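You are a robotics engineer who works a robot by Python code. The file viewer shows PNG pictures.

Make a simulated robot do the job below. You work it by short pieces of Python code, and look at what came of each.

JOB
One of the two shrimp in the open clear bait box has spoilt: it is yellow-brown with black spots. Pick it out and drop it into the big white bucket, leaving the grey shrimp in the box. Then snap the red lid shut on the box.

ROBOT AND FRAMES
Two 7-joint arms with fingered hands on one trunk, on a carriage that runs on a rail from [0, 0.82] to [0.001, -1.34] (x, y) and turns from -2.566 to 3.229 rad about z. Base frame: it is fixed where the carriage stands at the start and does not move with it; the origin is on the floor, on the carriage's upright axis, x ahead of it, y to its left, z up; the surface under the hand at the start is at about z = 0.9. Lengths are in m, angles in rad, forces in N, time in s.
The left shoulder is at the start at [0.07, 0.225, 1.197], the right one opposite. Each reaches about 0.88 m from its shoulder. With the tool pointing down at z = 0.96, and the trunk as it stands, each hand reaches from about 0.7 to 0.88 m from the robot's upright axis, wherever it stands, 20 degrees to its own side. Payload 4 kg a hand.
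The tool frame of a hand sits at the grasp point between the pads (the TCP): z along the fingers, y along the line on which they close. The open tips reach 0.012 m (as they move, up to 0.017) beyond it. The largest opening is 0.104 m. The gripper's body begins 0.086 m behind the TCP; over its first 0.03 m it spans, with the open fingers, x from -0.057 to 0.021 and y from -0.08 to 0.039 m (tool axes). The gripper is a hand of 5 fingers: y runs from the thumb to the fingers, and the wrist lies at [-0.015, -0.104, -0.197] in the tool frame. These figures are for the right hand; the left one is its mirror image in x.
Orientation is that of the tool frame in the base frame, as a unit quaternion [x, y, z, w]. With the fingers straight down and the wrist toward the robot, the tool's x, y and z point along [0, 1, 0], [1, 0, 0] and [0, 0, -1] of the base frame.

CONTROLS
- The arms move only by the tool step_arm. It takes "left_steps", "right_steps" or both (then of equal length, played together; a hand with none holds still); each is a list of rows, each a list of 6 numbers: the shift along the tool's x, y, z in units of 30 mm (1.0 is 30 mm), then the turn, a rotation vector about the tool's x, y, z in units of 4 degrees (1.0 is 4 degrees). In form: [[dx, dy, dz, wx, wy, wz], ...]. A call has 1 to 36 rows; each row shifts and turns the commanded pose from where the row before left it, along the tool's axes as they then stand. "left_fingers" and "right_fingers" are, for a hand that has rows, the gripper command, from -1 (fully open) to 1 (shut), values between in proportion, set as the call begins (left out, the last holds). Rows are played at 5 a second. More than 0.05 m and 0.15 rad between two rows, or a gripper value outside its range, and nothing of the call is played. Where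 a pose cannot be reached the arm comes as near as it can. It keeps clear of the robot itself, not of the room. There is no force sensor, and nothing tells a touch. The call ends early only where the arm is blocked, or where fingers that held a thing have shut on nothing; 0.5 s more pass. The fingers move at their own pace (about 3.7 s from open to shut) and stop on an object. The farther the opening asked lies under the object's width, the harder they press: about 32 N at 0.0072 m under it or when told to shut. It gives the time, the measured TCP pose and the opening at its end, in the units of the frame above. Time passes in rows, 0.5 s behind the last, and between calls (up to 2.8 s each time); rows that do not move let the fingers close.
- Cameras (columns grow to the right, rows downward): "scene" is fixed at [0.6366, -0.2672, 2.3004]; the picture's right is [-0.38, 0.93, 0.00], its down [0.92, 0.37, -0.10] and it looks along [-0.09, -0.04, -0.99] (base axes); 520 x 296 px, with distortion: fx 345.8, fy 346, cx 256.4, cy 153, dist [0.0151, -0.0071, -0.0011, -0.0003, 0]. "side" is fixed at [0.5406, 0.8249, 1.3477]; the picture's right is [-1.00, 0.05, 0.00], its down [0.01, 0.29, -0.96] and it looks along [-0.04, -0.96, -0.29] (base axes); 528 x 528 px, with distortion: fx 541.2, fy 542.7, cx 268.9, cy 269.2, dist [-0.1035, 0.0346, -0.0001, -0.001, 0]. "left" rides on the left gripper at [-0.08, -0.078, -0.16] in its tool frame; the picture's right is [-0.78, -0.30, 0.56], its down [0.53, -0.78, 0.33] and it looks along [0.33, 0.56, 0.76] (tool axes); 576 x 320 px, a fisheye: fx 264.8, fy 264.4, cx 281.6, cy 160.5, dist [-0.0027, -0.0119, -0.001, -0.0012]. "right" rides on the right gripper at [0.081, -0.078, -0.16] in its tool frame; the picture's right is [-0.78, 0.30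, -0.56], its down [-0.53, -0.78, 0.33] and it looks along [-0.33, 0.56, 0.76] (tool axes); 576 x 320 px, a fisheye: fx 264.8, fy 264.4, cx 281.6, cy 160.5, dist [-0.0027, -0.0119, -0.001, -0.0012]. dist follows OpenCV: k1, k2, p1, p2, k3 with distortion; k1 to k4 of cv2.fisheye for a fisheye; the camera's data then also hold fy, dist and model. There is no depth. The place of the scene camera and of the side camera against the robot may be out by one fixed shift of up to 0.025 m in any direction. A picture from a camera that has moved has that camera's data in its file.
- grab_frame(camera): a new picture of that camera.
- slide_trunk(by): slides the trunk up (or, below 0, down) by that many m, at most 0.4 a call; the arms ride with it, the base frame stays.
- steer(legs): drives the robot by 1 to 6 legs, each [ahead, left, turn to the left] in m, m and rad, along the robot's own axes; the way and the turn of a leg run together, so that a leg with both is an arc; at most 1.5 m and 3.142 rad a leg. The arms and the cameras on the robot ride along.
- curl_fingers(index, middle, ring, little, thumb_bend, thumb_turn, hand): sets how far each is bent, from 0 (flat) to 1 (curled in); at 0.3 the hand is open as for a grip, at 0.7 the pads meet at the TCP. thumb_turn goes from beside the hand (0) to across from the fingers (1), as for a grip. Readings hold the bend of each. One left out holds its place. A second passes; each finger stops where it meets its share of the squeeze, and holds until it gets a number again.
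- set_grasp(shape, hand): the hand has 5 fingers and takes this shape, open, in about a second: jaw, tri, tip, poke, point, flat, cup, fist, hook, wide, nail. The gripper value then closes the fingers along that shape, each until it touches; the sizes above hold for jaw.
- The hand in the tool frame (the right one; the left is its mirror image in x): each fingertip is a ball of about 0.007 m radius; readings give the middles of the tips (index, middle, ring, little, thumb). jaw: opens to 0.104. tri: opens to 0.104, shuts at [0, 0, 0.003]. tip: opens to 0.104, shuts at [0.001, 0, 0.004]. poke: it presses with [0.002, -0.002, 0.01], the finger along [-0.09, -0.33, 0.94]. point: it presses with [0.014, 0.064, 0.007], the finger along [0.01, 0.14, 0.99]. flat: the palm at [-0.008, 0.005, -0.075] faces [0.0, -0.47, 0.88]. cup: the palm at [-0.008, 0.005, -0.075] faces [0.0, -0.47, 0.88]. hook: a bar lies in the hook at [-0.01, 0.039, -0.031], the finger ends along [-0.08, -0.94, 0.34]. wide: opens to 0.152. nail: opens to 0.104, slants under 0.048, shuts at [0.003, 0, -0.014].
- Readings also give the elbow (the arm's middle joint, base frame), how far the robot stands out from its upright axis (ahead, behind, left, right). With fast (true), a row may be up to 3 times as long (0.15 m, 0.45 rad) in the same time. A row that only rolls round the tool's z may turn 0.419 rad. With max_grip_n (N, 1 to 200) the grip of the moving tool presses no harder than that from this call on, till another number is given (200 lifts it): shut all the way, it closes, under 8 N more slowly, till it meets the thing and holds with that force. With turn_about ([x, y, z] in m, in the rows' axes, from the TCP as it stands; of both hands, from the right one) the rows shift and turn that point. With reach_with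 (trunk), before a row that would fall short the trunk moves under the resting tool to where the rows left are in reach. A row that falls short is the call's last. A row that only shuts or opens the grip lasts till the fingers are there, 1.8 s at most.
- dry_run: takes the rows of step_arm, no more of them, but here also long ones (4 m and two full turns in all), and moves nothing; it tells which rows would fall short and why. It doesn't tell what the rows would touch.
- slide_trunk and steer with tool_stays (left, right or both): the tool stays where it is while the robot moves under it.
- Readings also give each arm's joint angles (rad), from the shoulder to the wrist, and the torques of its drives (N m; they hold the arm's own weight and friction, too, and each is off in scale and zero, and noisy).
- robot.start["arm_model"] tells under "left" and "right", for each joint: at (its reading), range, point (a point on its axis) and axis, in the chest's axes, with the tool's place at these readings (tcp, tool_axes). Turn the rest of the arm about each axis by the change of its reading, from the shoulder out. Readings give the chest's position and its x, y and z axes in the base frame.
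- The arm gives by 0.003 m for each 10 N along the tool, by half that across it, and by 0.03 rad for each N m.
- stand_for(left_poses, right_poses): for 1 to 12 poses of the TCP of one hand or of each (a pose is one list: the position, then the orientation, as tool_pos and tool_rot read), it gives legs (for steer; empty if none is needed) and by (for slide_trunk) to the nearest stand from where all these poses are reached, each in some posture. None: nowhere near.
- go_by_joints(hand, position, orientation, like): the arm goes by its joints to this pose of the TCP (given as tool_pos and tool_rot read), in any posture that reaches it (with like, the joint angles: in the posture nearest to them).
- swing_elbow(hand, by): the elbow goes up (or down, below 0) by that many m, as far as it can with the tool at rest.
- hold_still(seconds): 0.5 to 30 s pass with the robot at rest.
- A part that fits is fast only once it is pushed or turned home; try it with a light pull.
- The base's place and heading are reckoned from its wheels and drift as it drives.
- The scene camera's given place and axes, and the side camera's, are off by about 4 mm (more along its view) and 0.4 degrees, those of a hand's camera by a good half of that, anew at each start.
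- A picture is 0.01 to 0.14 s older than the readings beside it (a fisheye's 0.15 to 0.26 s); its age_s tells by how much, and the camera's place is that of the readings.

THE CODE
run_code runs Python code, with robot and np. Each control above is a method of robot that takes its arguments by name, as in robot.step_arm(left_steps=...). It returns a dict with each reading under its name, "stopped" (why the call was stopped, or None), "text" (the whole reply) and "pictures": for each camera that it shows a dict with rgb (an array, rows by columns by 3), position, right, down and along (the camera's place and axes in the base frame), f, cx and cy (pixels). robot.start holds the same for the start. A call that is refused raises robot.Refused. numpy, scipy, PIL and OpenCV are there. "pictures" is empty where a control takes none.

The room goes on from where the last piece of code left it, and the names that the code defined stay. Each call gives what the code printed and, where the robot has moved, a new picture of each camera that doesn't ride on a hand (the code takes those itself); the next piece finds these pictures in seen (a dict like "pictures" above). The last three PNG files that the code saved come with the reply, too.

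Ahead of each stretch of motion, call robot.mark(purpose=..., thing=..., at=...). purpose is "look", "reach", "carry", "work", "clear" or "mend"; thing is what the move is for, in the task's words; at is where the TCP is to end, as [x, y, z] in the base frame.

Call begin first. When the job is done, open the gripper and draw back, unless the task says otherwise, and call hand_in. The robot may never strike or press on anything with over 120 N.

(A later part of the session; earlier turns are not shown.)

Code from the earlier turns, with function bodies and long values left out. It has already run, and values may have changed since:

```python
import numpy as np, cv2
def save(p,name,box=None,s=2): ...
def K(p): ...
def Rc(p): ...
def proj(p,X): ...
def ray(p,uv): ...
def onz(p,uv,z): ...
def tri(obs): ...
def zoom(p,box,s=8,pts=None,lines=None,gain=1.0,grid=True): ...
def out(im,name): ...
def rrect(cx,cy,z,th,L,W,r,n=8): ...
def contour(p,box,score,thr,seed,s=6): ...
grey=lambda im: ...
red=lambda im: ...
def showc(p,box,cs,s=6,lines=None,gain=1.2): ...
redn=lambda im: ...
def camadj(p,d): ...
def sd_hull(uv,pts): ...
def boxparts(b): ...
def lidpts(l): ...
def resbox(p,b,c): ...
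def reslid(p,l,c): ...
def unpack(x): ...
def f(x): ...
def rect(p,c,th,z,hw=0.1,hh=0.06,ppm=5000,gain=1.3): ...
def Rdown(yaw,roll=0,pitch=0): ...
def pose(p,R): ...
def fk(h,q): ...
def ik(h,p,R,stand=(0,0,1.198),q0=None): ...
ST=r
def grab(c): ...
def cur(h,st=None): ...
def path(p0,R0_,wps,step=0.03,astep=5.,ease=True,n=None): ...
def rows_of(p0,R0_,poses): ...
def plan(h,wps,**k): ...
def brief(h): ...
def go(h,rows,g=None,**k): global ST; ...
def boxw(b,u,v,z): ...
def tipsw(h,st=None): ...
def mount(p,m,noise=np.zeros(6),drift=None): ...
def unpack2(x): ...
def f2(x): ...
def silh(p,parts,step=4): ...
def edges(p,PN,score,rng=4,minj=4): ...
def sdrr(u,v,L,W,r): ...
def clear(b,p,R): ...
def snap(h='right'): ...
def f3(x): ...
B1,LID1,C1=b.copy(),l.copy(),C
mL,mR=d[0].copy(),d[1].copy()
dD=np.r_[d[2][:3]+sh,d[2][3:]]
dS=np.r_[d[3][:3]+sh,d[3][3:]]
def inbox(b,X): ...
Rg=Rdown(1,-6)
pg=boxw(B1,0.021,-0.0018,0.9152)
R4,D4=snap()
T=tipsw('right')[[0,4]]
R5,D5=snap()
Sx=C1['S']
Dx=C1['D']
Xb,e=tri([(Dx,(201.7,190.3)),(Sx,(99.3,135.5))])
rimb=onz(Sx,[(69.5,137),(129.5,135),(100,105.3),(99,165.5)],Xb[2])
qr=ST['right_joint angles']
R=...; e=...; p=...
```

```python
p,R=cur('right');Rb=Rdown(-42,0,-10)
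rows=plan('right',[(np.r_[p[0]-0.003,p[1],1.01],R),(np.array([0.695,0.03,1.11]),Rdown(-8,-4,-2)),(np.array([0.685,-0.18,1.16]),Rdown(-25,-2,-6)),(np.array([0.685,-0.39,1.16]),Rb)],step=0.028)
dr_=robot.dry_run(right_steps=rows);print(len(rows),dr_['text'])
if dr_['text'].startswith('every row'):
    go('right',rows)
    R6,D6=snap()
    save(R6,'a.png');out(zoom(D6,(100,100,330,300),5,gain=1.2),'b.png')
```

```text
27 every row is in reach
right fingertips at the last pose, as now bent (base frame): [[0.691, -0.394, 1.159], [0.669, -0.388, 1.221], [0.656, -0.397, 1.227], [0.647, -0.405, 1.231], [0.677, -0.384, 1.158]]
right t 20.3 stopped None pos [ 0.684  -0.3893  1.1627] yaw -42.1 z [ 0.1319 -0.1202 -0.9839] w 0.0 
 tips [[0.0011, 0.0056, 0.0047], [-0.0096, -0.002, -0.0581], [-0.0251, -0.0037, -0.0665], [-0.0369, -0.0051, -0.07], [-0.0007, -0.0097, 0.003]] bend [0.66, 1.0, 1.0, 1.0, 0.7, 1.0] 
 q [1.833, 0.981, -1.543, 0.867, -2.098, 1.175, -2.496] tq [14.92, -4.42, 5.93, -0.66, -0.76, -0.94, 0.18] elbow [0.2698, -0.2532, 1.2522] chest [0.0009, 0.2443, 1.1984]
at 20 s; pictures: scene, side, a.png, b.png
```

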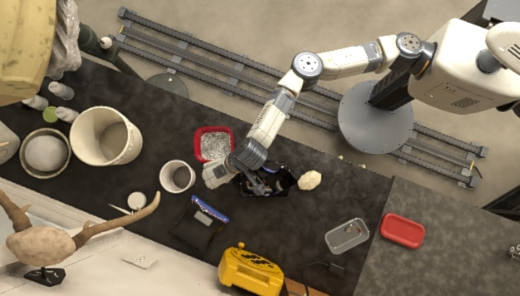

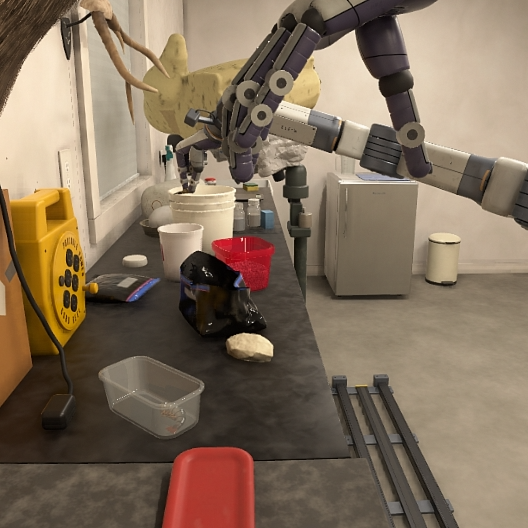

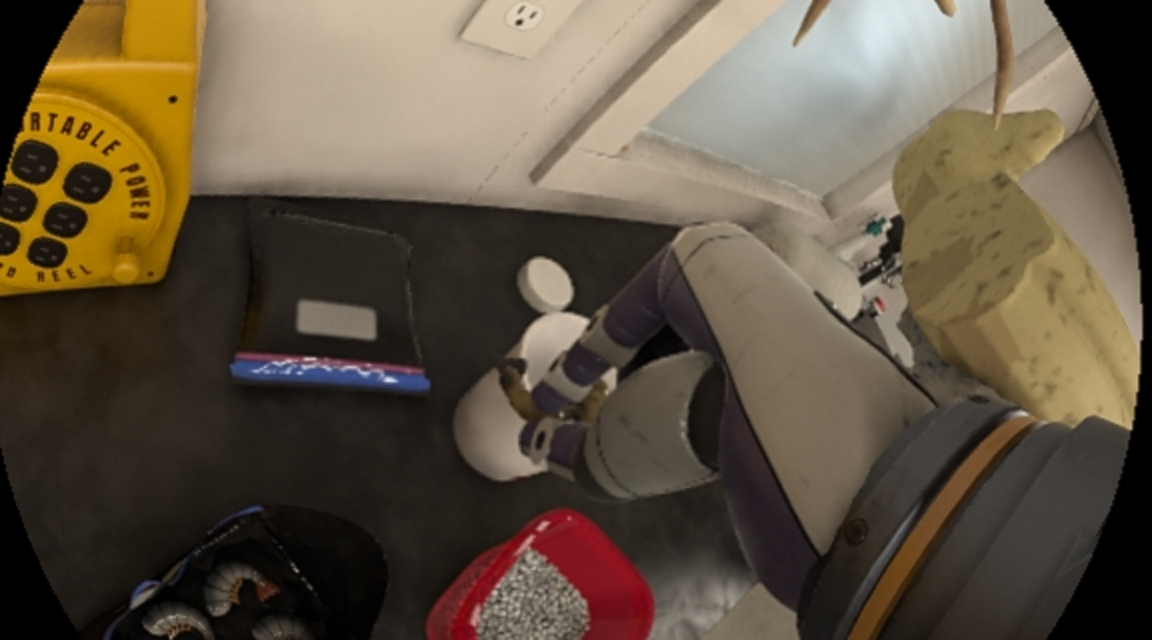

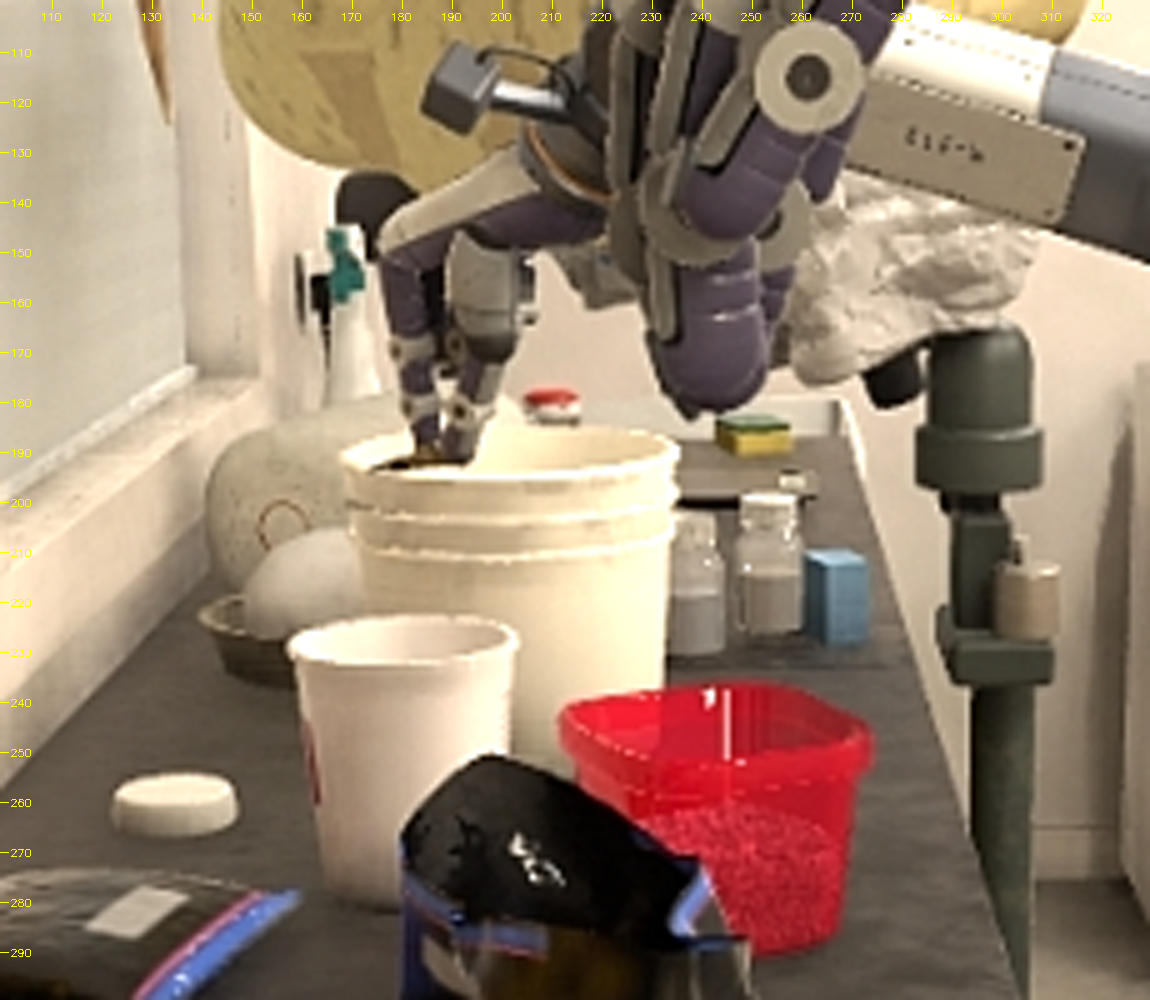

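```python
ST=robot.steer(legs=[[0,-0.425,0]]);brief('right');print(ST['robot x, y, heading'])
R7,D7=snap();S7=camadj(grab('scene'),dS)
save(R7,'a.png');out(zoom(D7,(120,60,330,260),5,gain=1.1),'b.png');out(zoom(S7,(0,40,220,220),5),'c.png')
```

```text
right t 23.4 stopped None pos [ 0.6831 -0.8182  1.163 ] yaw -42.3 z [ 0.1298 -0.1212 -0.9841] w 0.0 
 tips [[0.0011, 0.0056, 0.0047], [-0.0096, -0.002, -0.0581], [-0.0251, -0.0037, -0.0665], [-0.0369, -0.0051, -0.07], [-0.0007, -0.0097, 0.003]] bend [0.66, 1.0, 1.0, 1.0, 0.7, 1.0] 
 q [1.833, 0.981, -1.545, 0.871, -2.1, 1.175, -2.492] tq [15.51, -3.73, 5.99, -0.7, -0.64, -0.86, 0.17] elbow [0.268, -0.679, 1.2498] chest [-0.0002, -0.1824, 1.1983]
[0.0017, -0.1812, -0.0]
at 23 s; pictures: scene, side, a.png, b.png, c.png
```

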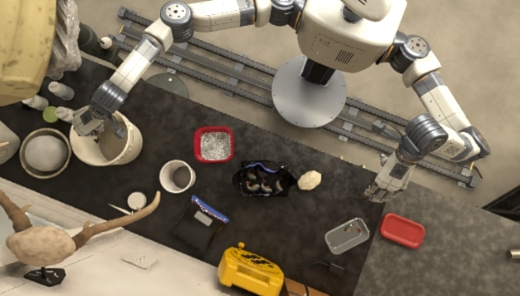

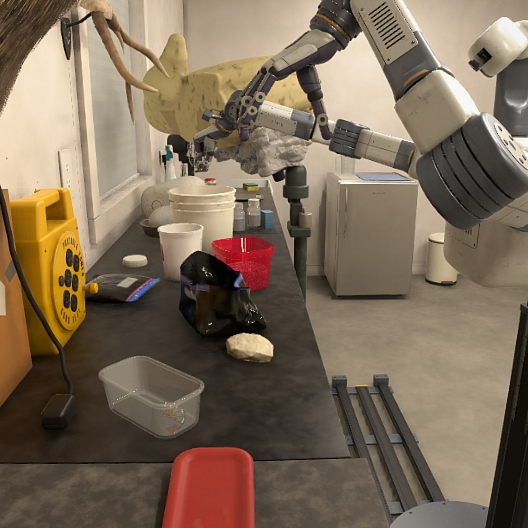

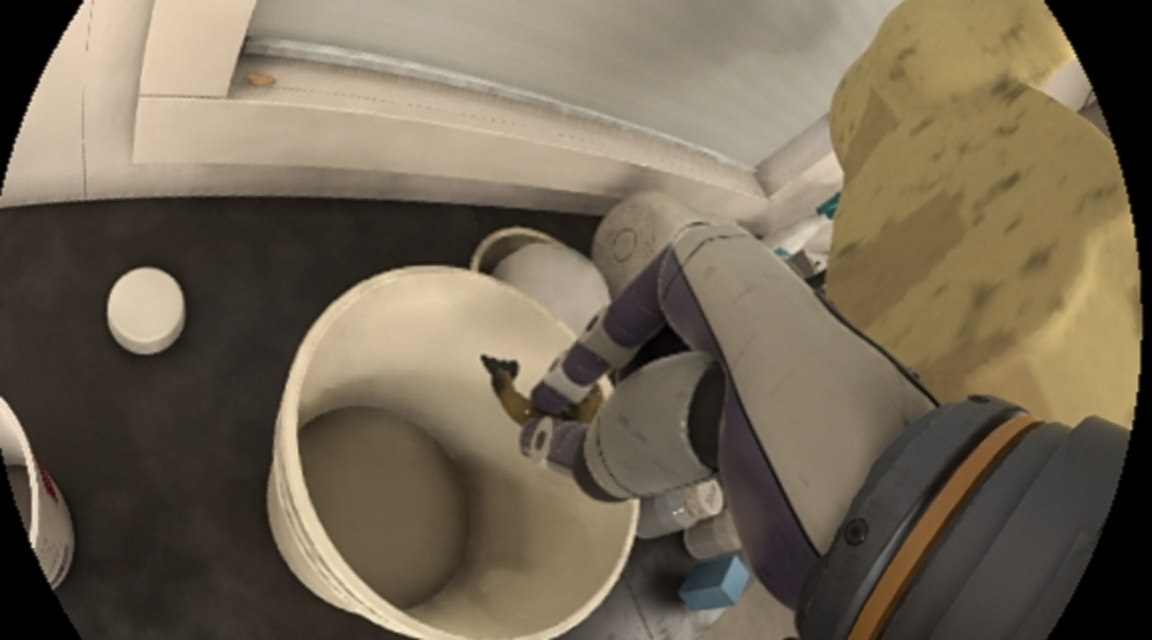

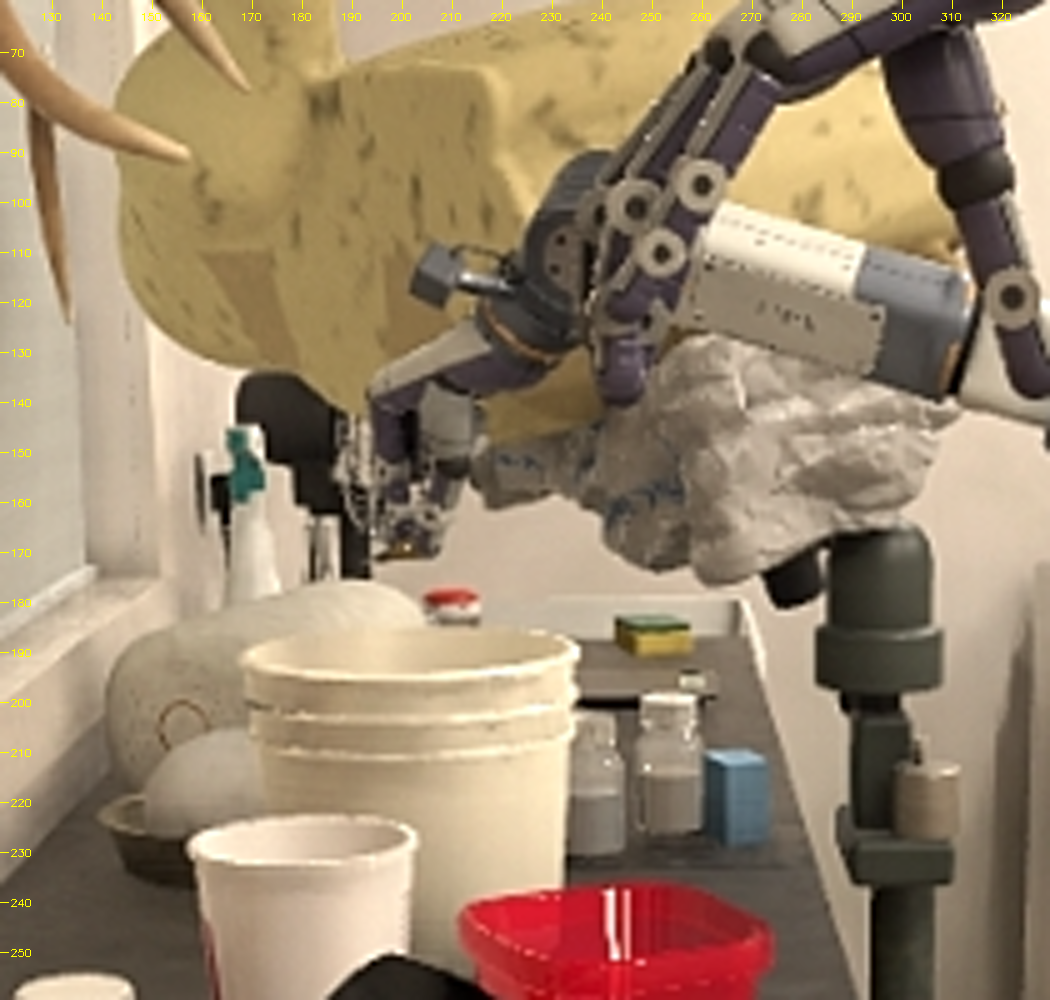

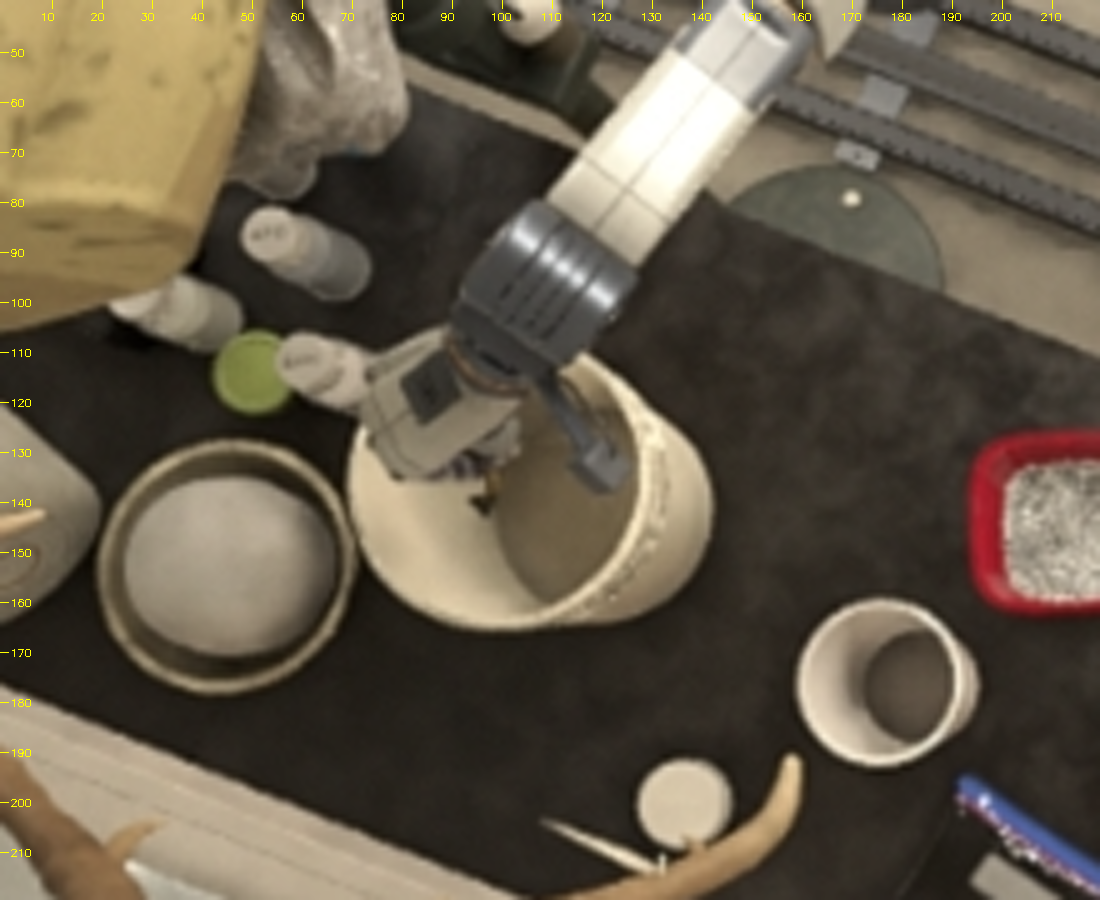

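```python
print(onz(R7,[(140,215),(215,133),(319,245),(290,305),(170,290)],1.082))
robot.mark(purpose='carry',thing='spoilt shrimp into the big white bucket',at=[0.69,-0.828,1.06])
p,R=cur('right')
go('right',plan('right',[(np.array([0.69,-0.828,1.06]),R)],step=0.025))
robot.mark(purpose='clear',thing='spoilt shrimp',at=[0.69,-0.828,1.06])
go('right',[[0]*6],g=0.0)
R8,D8=snap();L8raw=grab('left');L8=mount(L8raw,mL);ST8=ST
save(R8,'a.png');out(zoom(L8,(170,70,400,300),5,lines=[*boxparts(B1),lidpts(LID1)],gain=1.3),'b.png')
```

```text
[[ 0.7174 -0.7386  1.082 ]
 [ 0.797  -0.8457  1.082 ]
 [ 0.6327 -0.9329  1.082 ]
 [ 0.5877 -0.8547  1.082 ]
 [ 0.6485 -0.7436  1.082 ]]
right t 24.7 stopped None pos [ 0.6909 -0.8274  1.0597] yaw -42.3 z [ 0.1324 -0.1221 -0.9836] w 0.0 
 tips [[0.0011, 0.0056, 0.0047], [-0.0096, -0.002, -0.0581], [-0.0251, -0.0037, -0.0665], [-0.0369, -0.0051, -0.07], [-0.0007, -0.0097, 0.003]] bend [0.66, 1.0, 1.0, 1.0, 0.7, 1.0] 
 q [1.644, 1.021, -1.567, 0.902, -2.114, 0.993, -2.382] tq [15.31, -1.95, 6.18, -1.12, -0.72, -0.88, 0.22] elbow [0.2614, -0.6884, 1.2111] chest [-0.0006, -0.1829, 1.1973]
right t 26.2 stopped None pos [ 0.6909 -0.827   1.0602] yaw -42.3 z [ 0.1324 -0.1221 -0.9836] w 0.0532 
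 tips [[0.0003, 0.0343, 0.0037], [-0.009, -0.0033, -0.0465], [-0.0244, -0.0069, -0.0561], [-0.0374, -0.0087, -0.0618], [0.0, -0.0352, 0.0035]] bend [0.49, 0.93, 0.95, 0.96, 0.51, 1.0] 
 q [1.644, 1.021, -1.567, 0.902, -2.115, 0.993, -2.382] tq [15.16, -1.2, 6.19, -0.96, -0.74, -0.76, 0.19] elbow [0.2614, -0.6884, 1.2111] chest [-0.0008, -0.1827, 1.1973]
at 26 s; pictures: scene, side, a.png, b.png
```

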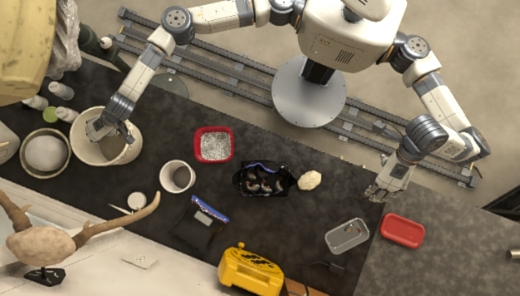

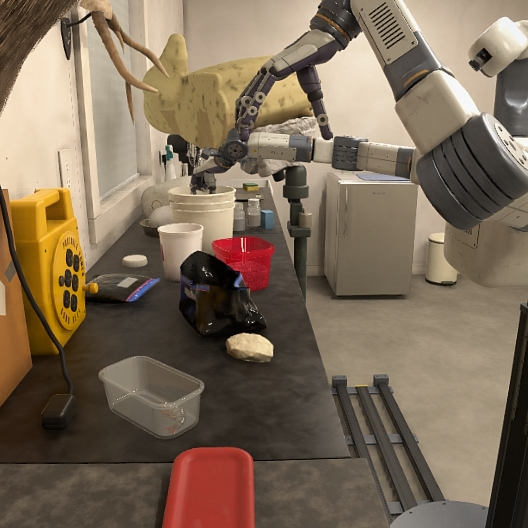

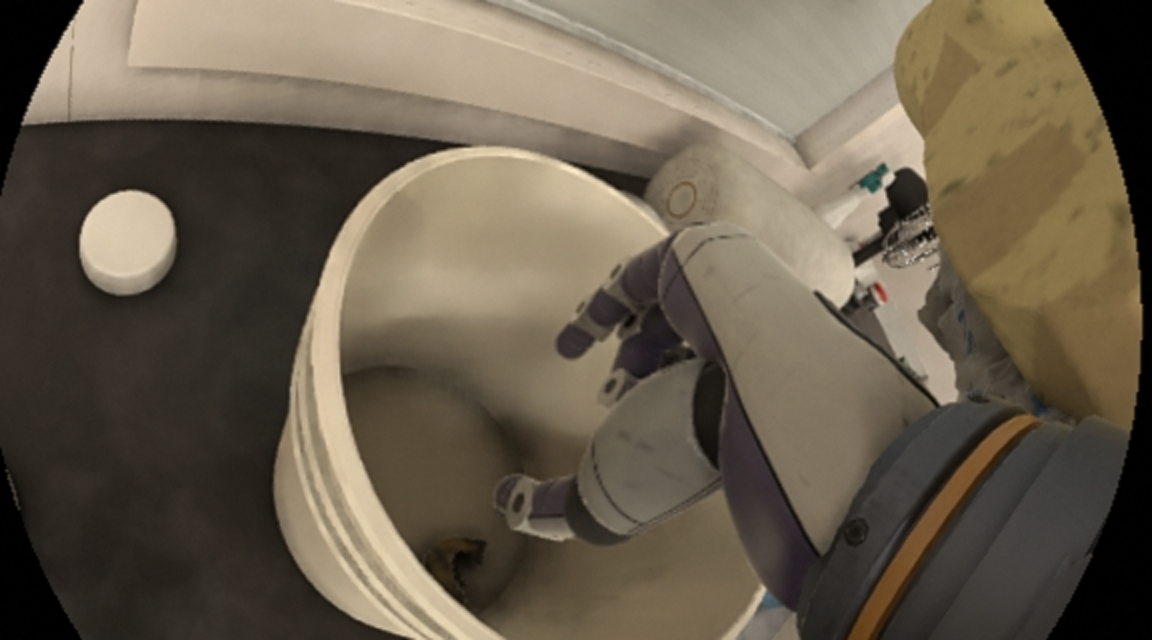

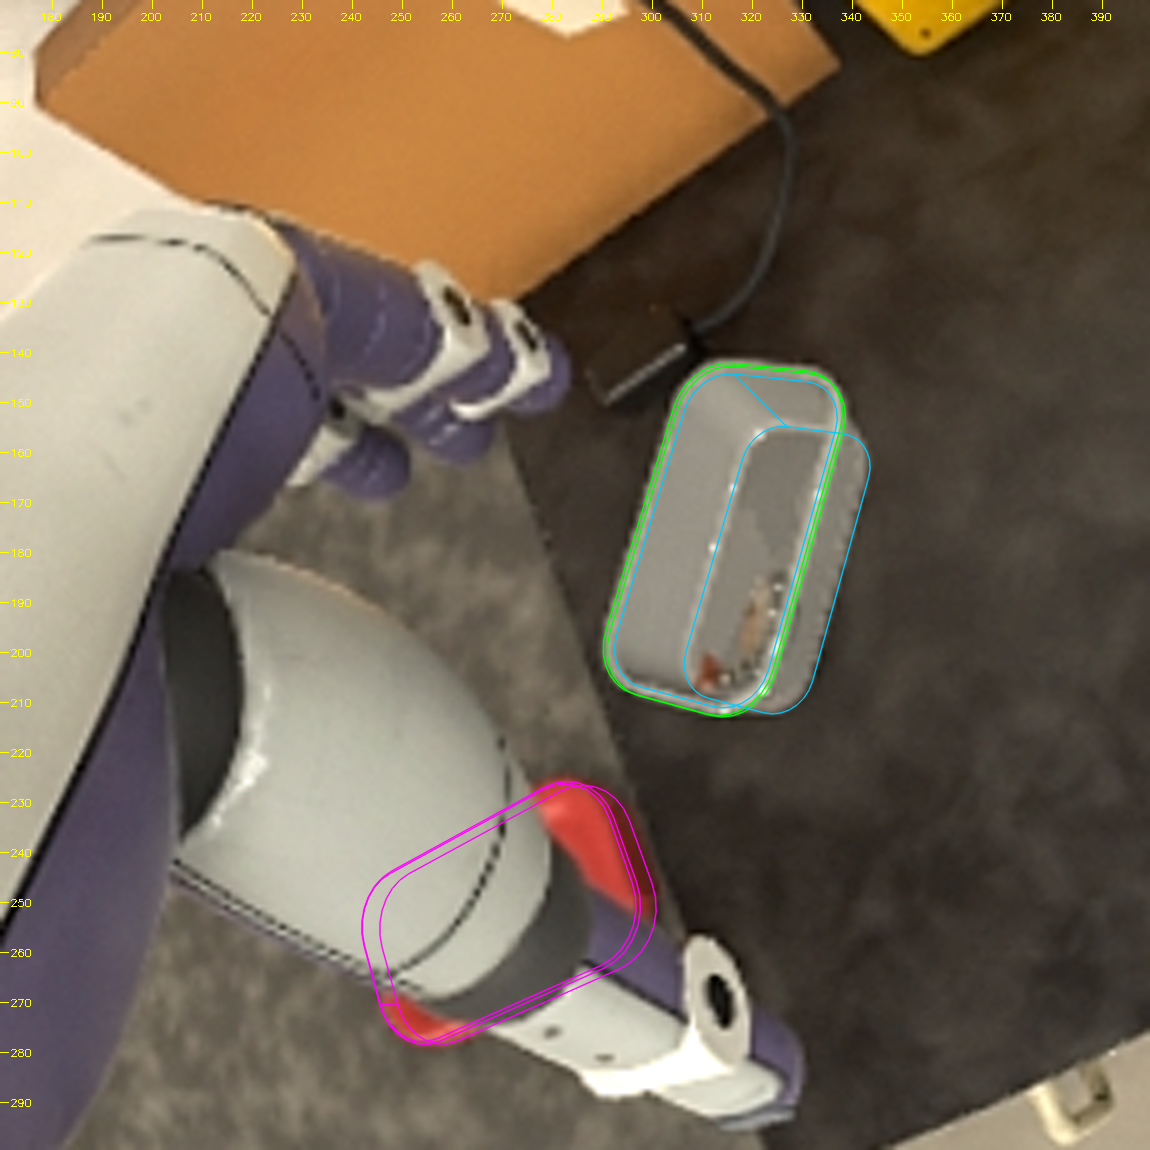

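```python
p,R=cur('right')
robot.mark(purpose='clear',thing='big white bucket',at=[0.55,-0.33,1.15])
rows=plan('right',[(np.array([0.68,-0.815,1.135]),R),(np.array([0.61,-0.66,1.155]),Rdown(-28,0,-8)),(np.array([0.55,-0.33,1.15]),Rdown(15,0,0))],step=0.04)
t=robot.dry_run(right_steps=rows)['text'];print(len(rows),t)
if t.startswith('every row'): go('right',rows,g=-1)
hov=np.array([LID1[0],LID1[1]-0.005,0.99])
rowsL=plan('left',[(np.array([0.58,0.28,1.10]),Rdown(0)),(hov,Rdown(0))],step=0.035)
p,R=cur('left')
print(len(rowsL),robot.dry_run(left_steps=rowsL+[[0,0,1,0,0,0],[0,0,1,0,0,0],[0,0,.4,0,0,0]])['text'])
```

```text
18 every row is in reach
right fingertips at the last pose, as now bent (base frame): [[0.581, -0.32, 1.147], [0.548, -0.339, 1.198], [0.548, -0.355, 1.207], [0.55, -0.367, 1.213], [0.514, -0.338, 1.148]]
right t 30.3 stopped None pos [ 0.5486 -0.3278  1.1485] yaw 15.0 z [ 0.0004 -0.0028 -1.    ] w 0.0988 
 tips [[-0.0004, 0.0579, 0.0017], [-0.009, -0.0033, -0.0465], [-0.0244, -0.0069, -0.0561], [-0.0374, -0.0087, -0.0618], [0.0004, -0.0591, 0.0028]] bend [0.3, 0.93, 0.95, 0.96, 0.34, 0.98] 
 q [1.838, 0.824, -1.443, 1.92, -1.773, 1.386, -2.278] tq [14.46, -1.2, 7.88, -2.64, -0.7, -0.67, 0.16] elbow [0.3055, -0.6423, 1.2643] chest [-0.0003, -0.1824, 1.1991]
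16 every row is in reach
left fingertips at the last pose, as now bent (base frame): [[0.656, 0.316, 0.916], [0.657, 0.333, 0.914], [0.658, 0.35, 0.918], [0.655, 0.365, 0.937], [0.539, 0.322, 0.916]]
at 30 s; pictures: scene, side
```

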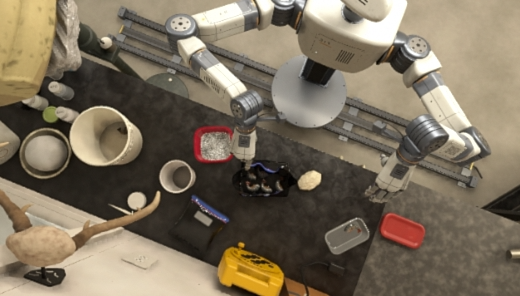

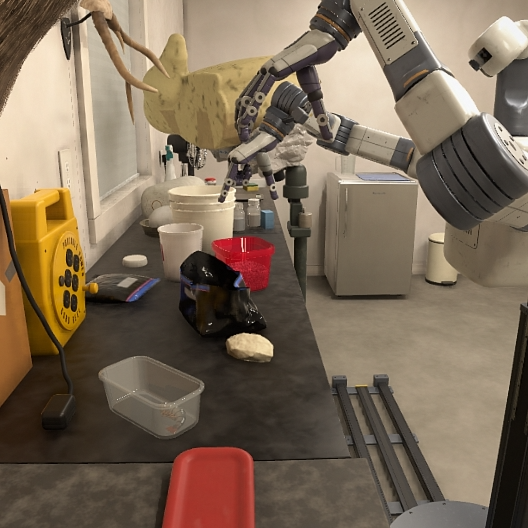

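```python
robot.mark(purpose='reach',thing='red lid',at=[float(hov[0]),float(hov[1]),0.919])
ST=robot.set_grasp(shape='wide',hand='left');brief('left')
hov[2]=0.975
go('left',plan('left',[(np.array([0.58,0.28,1.10]),Rdown(0)),(hov,Rdown(0.3))],step=0.035),g=-0.55)
L9raw=grab('left');L9=mount(L9raw,mL);D9=camadj(grab('side'),dD);R9raw=grab('right');ST9=ST
T=tipsw('left')
out(zoom(L9,(150,60,576,320),3,pts=T,lines=[*boxparts(B1),lidpts(LID1)],gain=1.2),'a.png')
out(zoom(D9,(130,330,300,528),6,pts=T,gain=1.3),'b.png');save(R9raw,'c.png')
```

```text
left t 31.2 stopped None pos [0.4955 0.0443 1.2988] yaw -0.2 z [-0.0014  0.0014 -1.    ] w 0.1489 
 tips [[-0.0066, 0.0807, -0.0135], [0.0106, 0.0797, -0.0109], [0.0284, 0.0811, -0.0151], [0.044, 0.073, -0.0334], [0.0006, -0.0834, -0.0145]] bend [0.15, 0.18, 0.14, 0.05, 0.0, 1.0] 
 q [1.815, 0.789, -0.887, 1.813, -1.77, 2.005, -2.258] tq [16.76, 0.0, 6.63, -2.34, -0.44, -0.3, 0.03] elbow [0.3147, 0.2733, 1.2726] chest [-0.0005, -0.1826, 1.1991]
left t 35.0 stopped None pos [0.6    0.3225 0.9765] yaw 0.2 z [-0.0042 -0.0014 -1.    ] w 0.1181 
 tips [[-0.0057, 0.066, -0.0007], [0.0109, 0.0651, 0.0003], [0.0275, 0.0672, -0.0041], [0.0422, 0.0642, -0.0246], [0.0003, -0.0665, -0.0023]] bend [0.27, 0.26, 0.25, 0.22, 0.08, 0.97] 
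 q [1.285, 1.302, -1.279, 1.463, -1.761, 0.942, -2.95] tq [15.72, 5.67, 9.44, -0.28, -0.05, -0.46, 0.07] elbow [0.1752, 0.3691, 1.1736] chest [-0.0005, -0.1826, 1.1986]
at 35 s; pictures: scene, side, a.png, b.png, c.png
```

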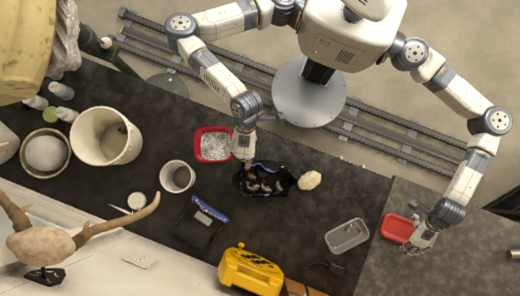

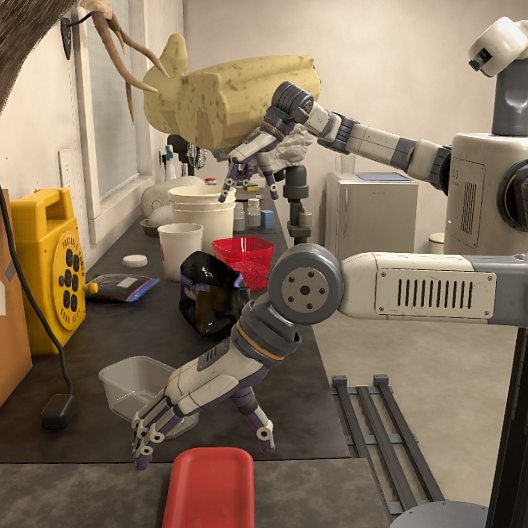

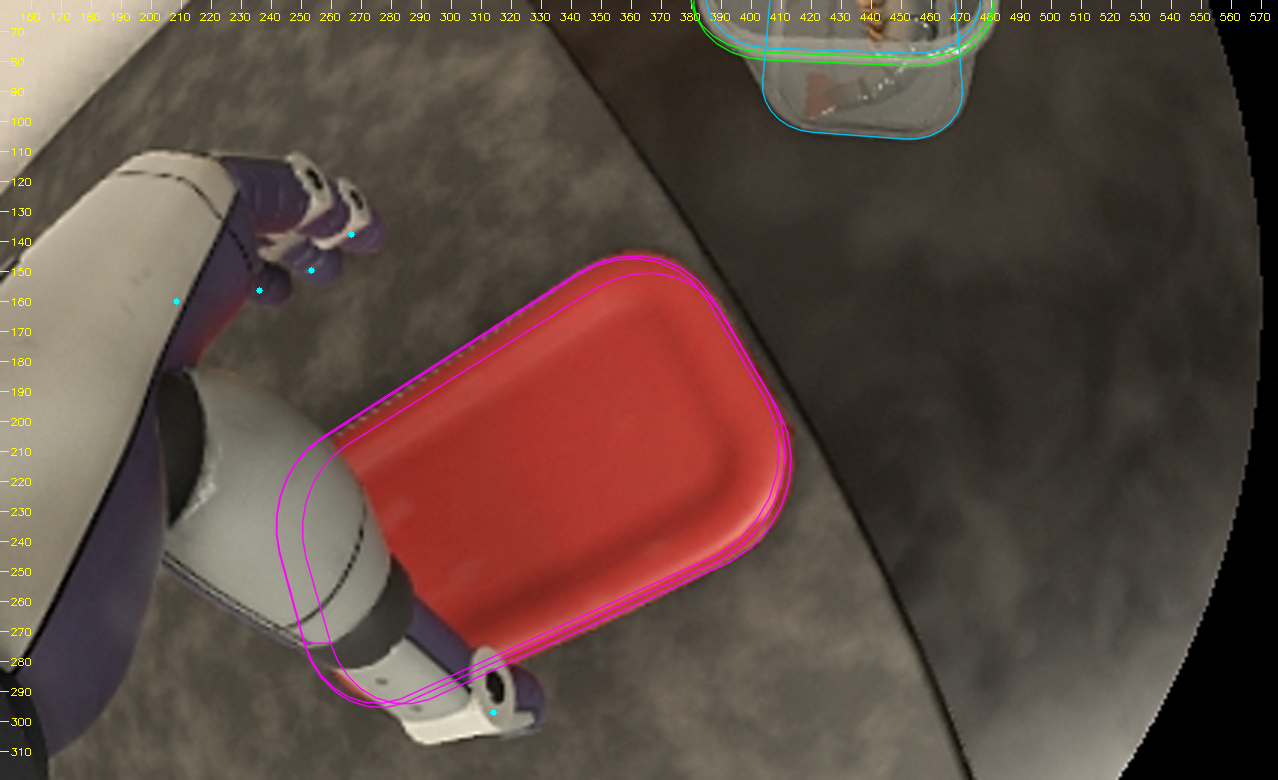

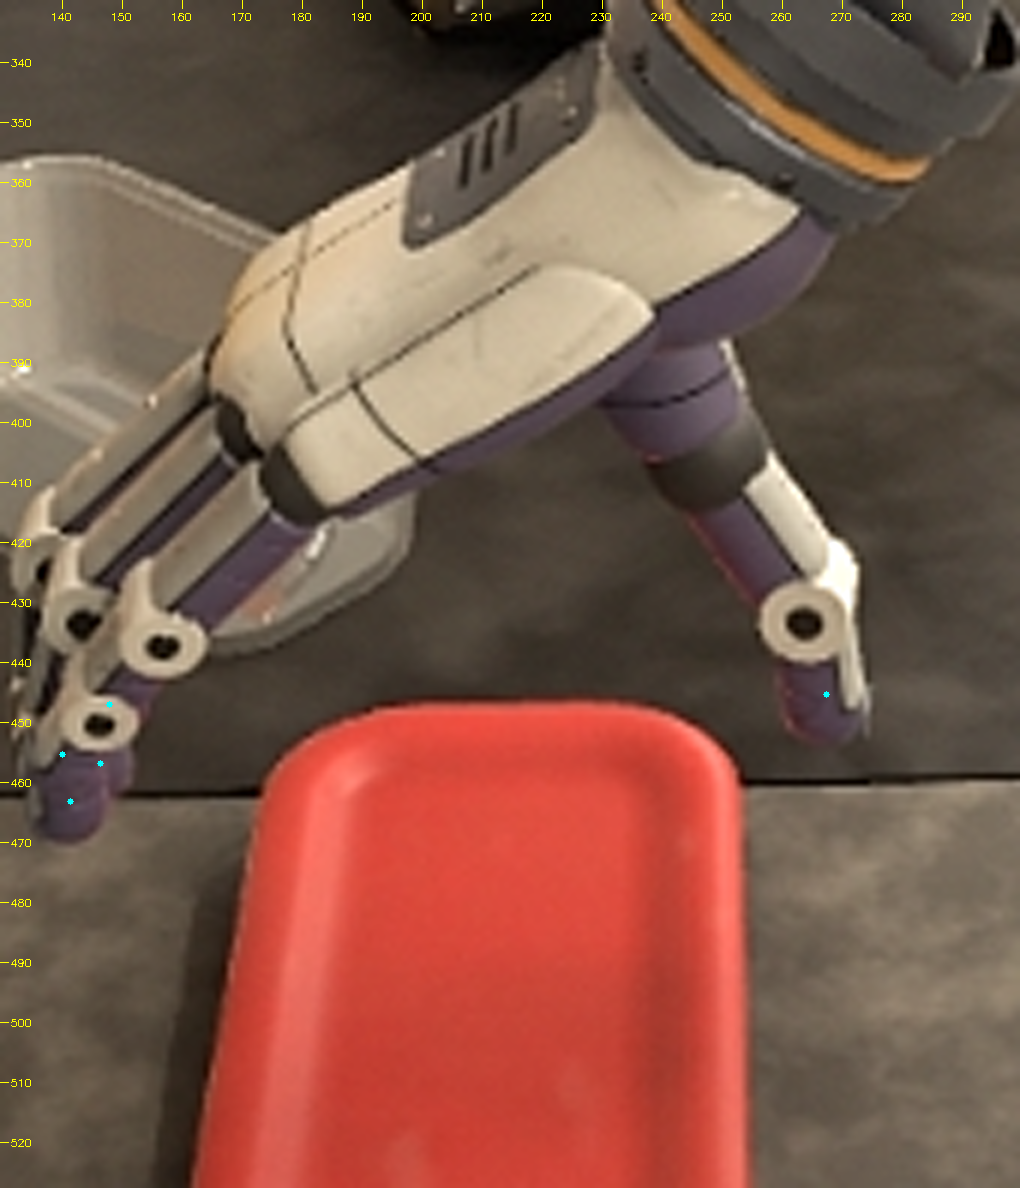

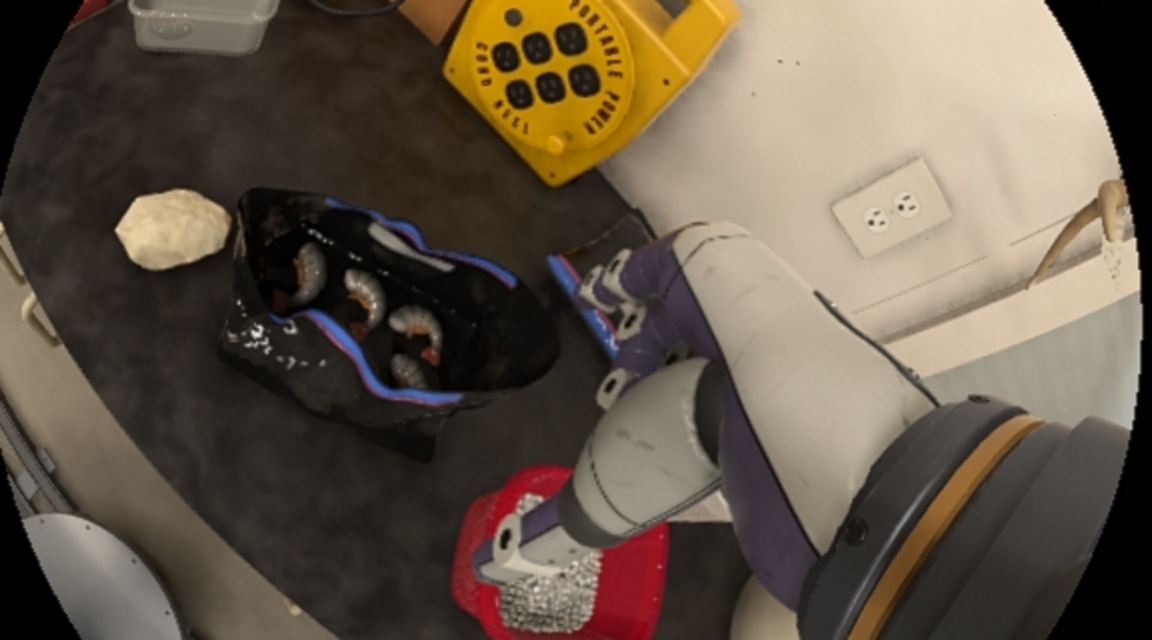

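```python
print(proj(L9,T),proj(D9,T))
out(np.hstack([zoom(L9,(225,105,290,175),9,gain=1.8),zoom(L9,(275,250,340,320),9,gain=1.8)]),'a.png')
out(zoom(L9,(245,130,430,305),6,gain=1.4),'b.png')
out(zoom(L9,(360,0,510,120),7,gain=1.6),'c.png')
```

```text
[[266.6719 137.6666]
 [253.2639 149.5981]
 [235.9324 156.2889]
 [208.4664 160.1053]
 [313.9474 297.1564]] [[147.6909 446.8933]
 [146.1722 456.8316]
 [141.2584 463.0911]
 [139.8765 455.2648]
 [267.2696 445.19  ]]
at 35 s; pictures: a.png, b.png, c.png
```

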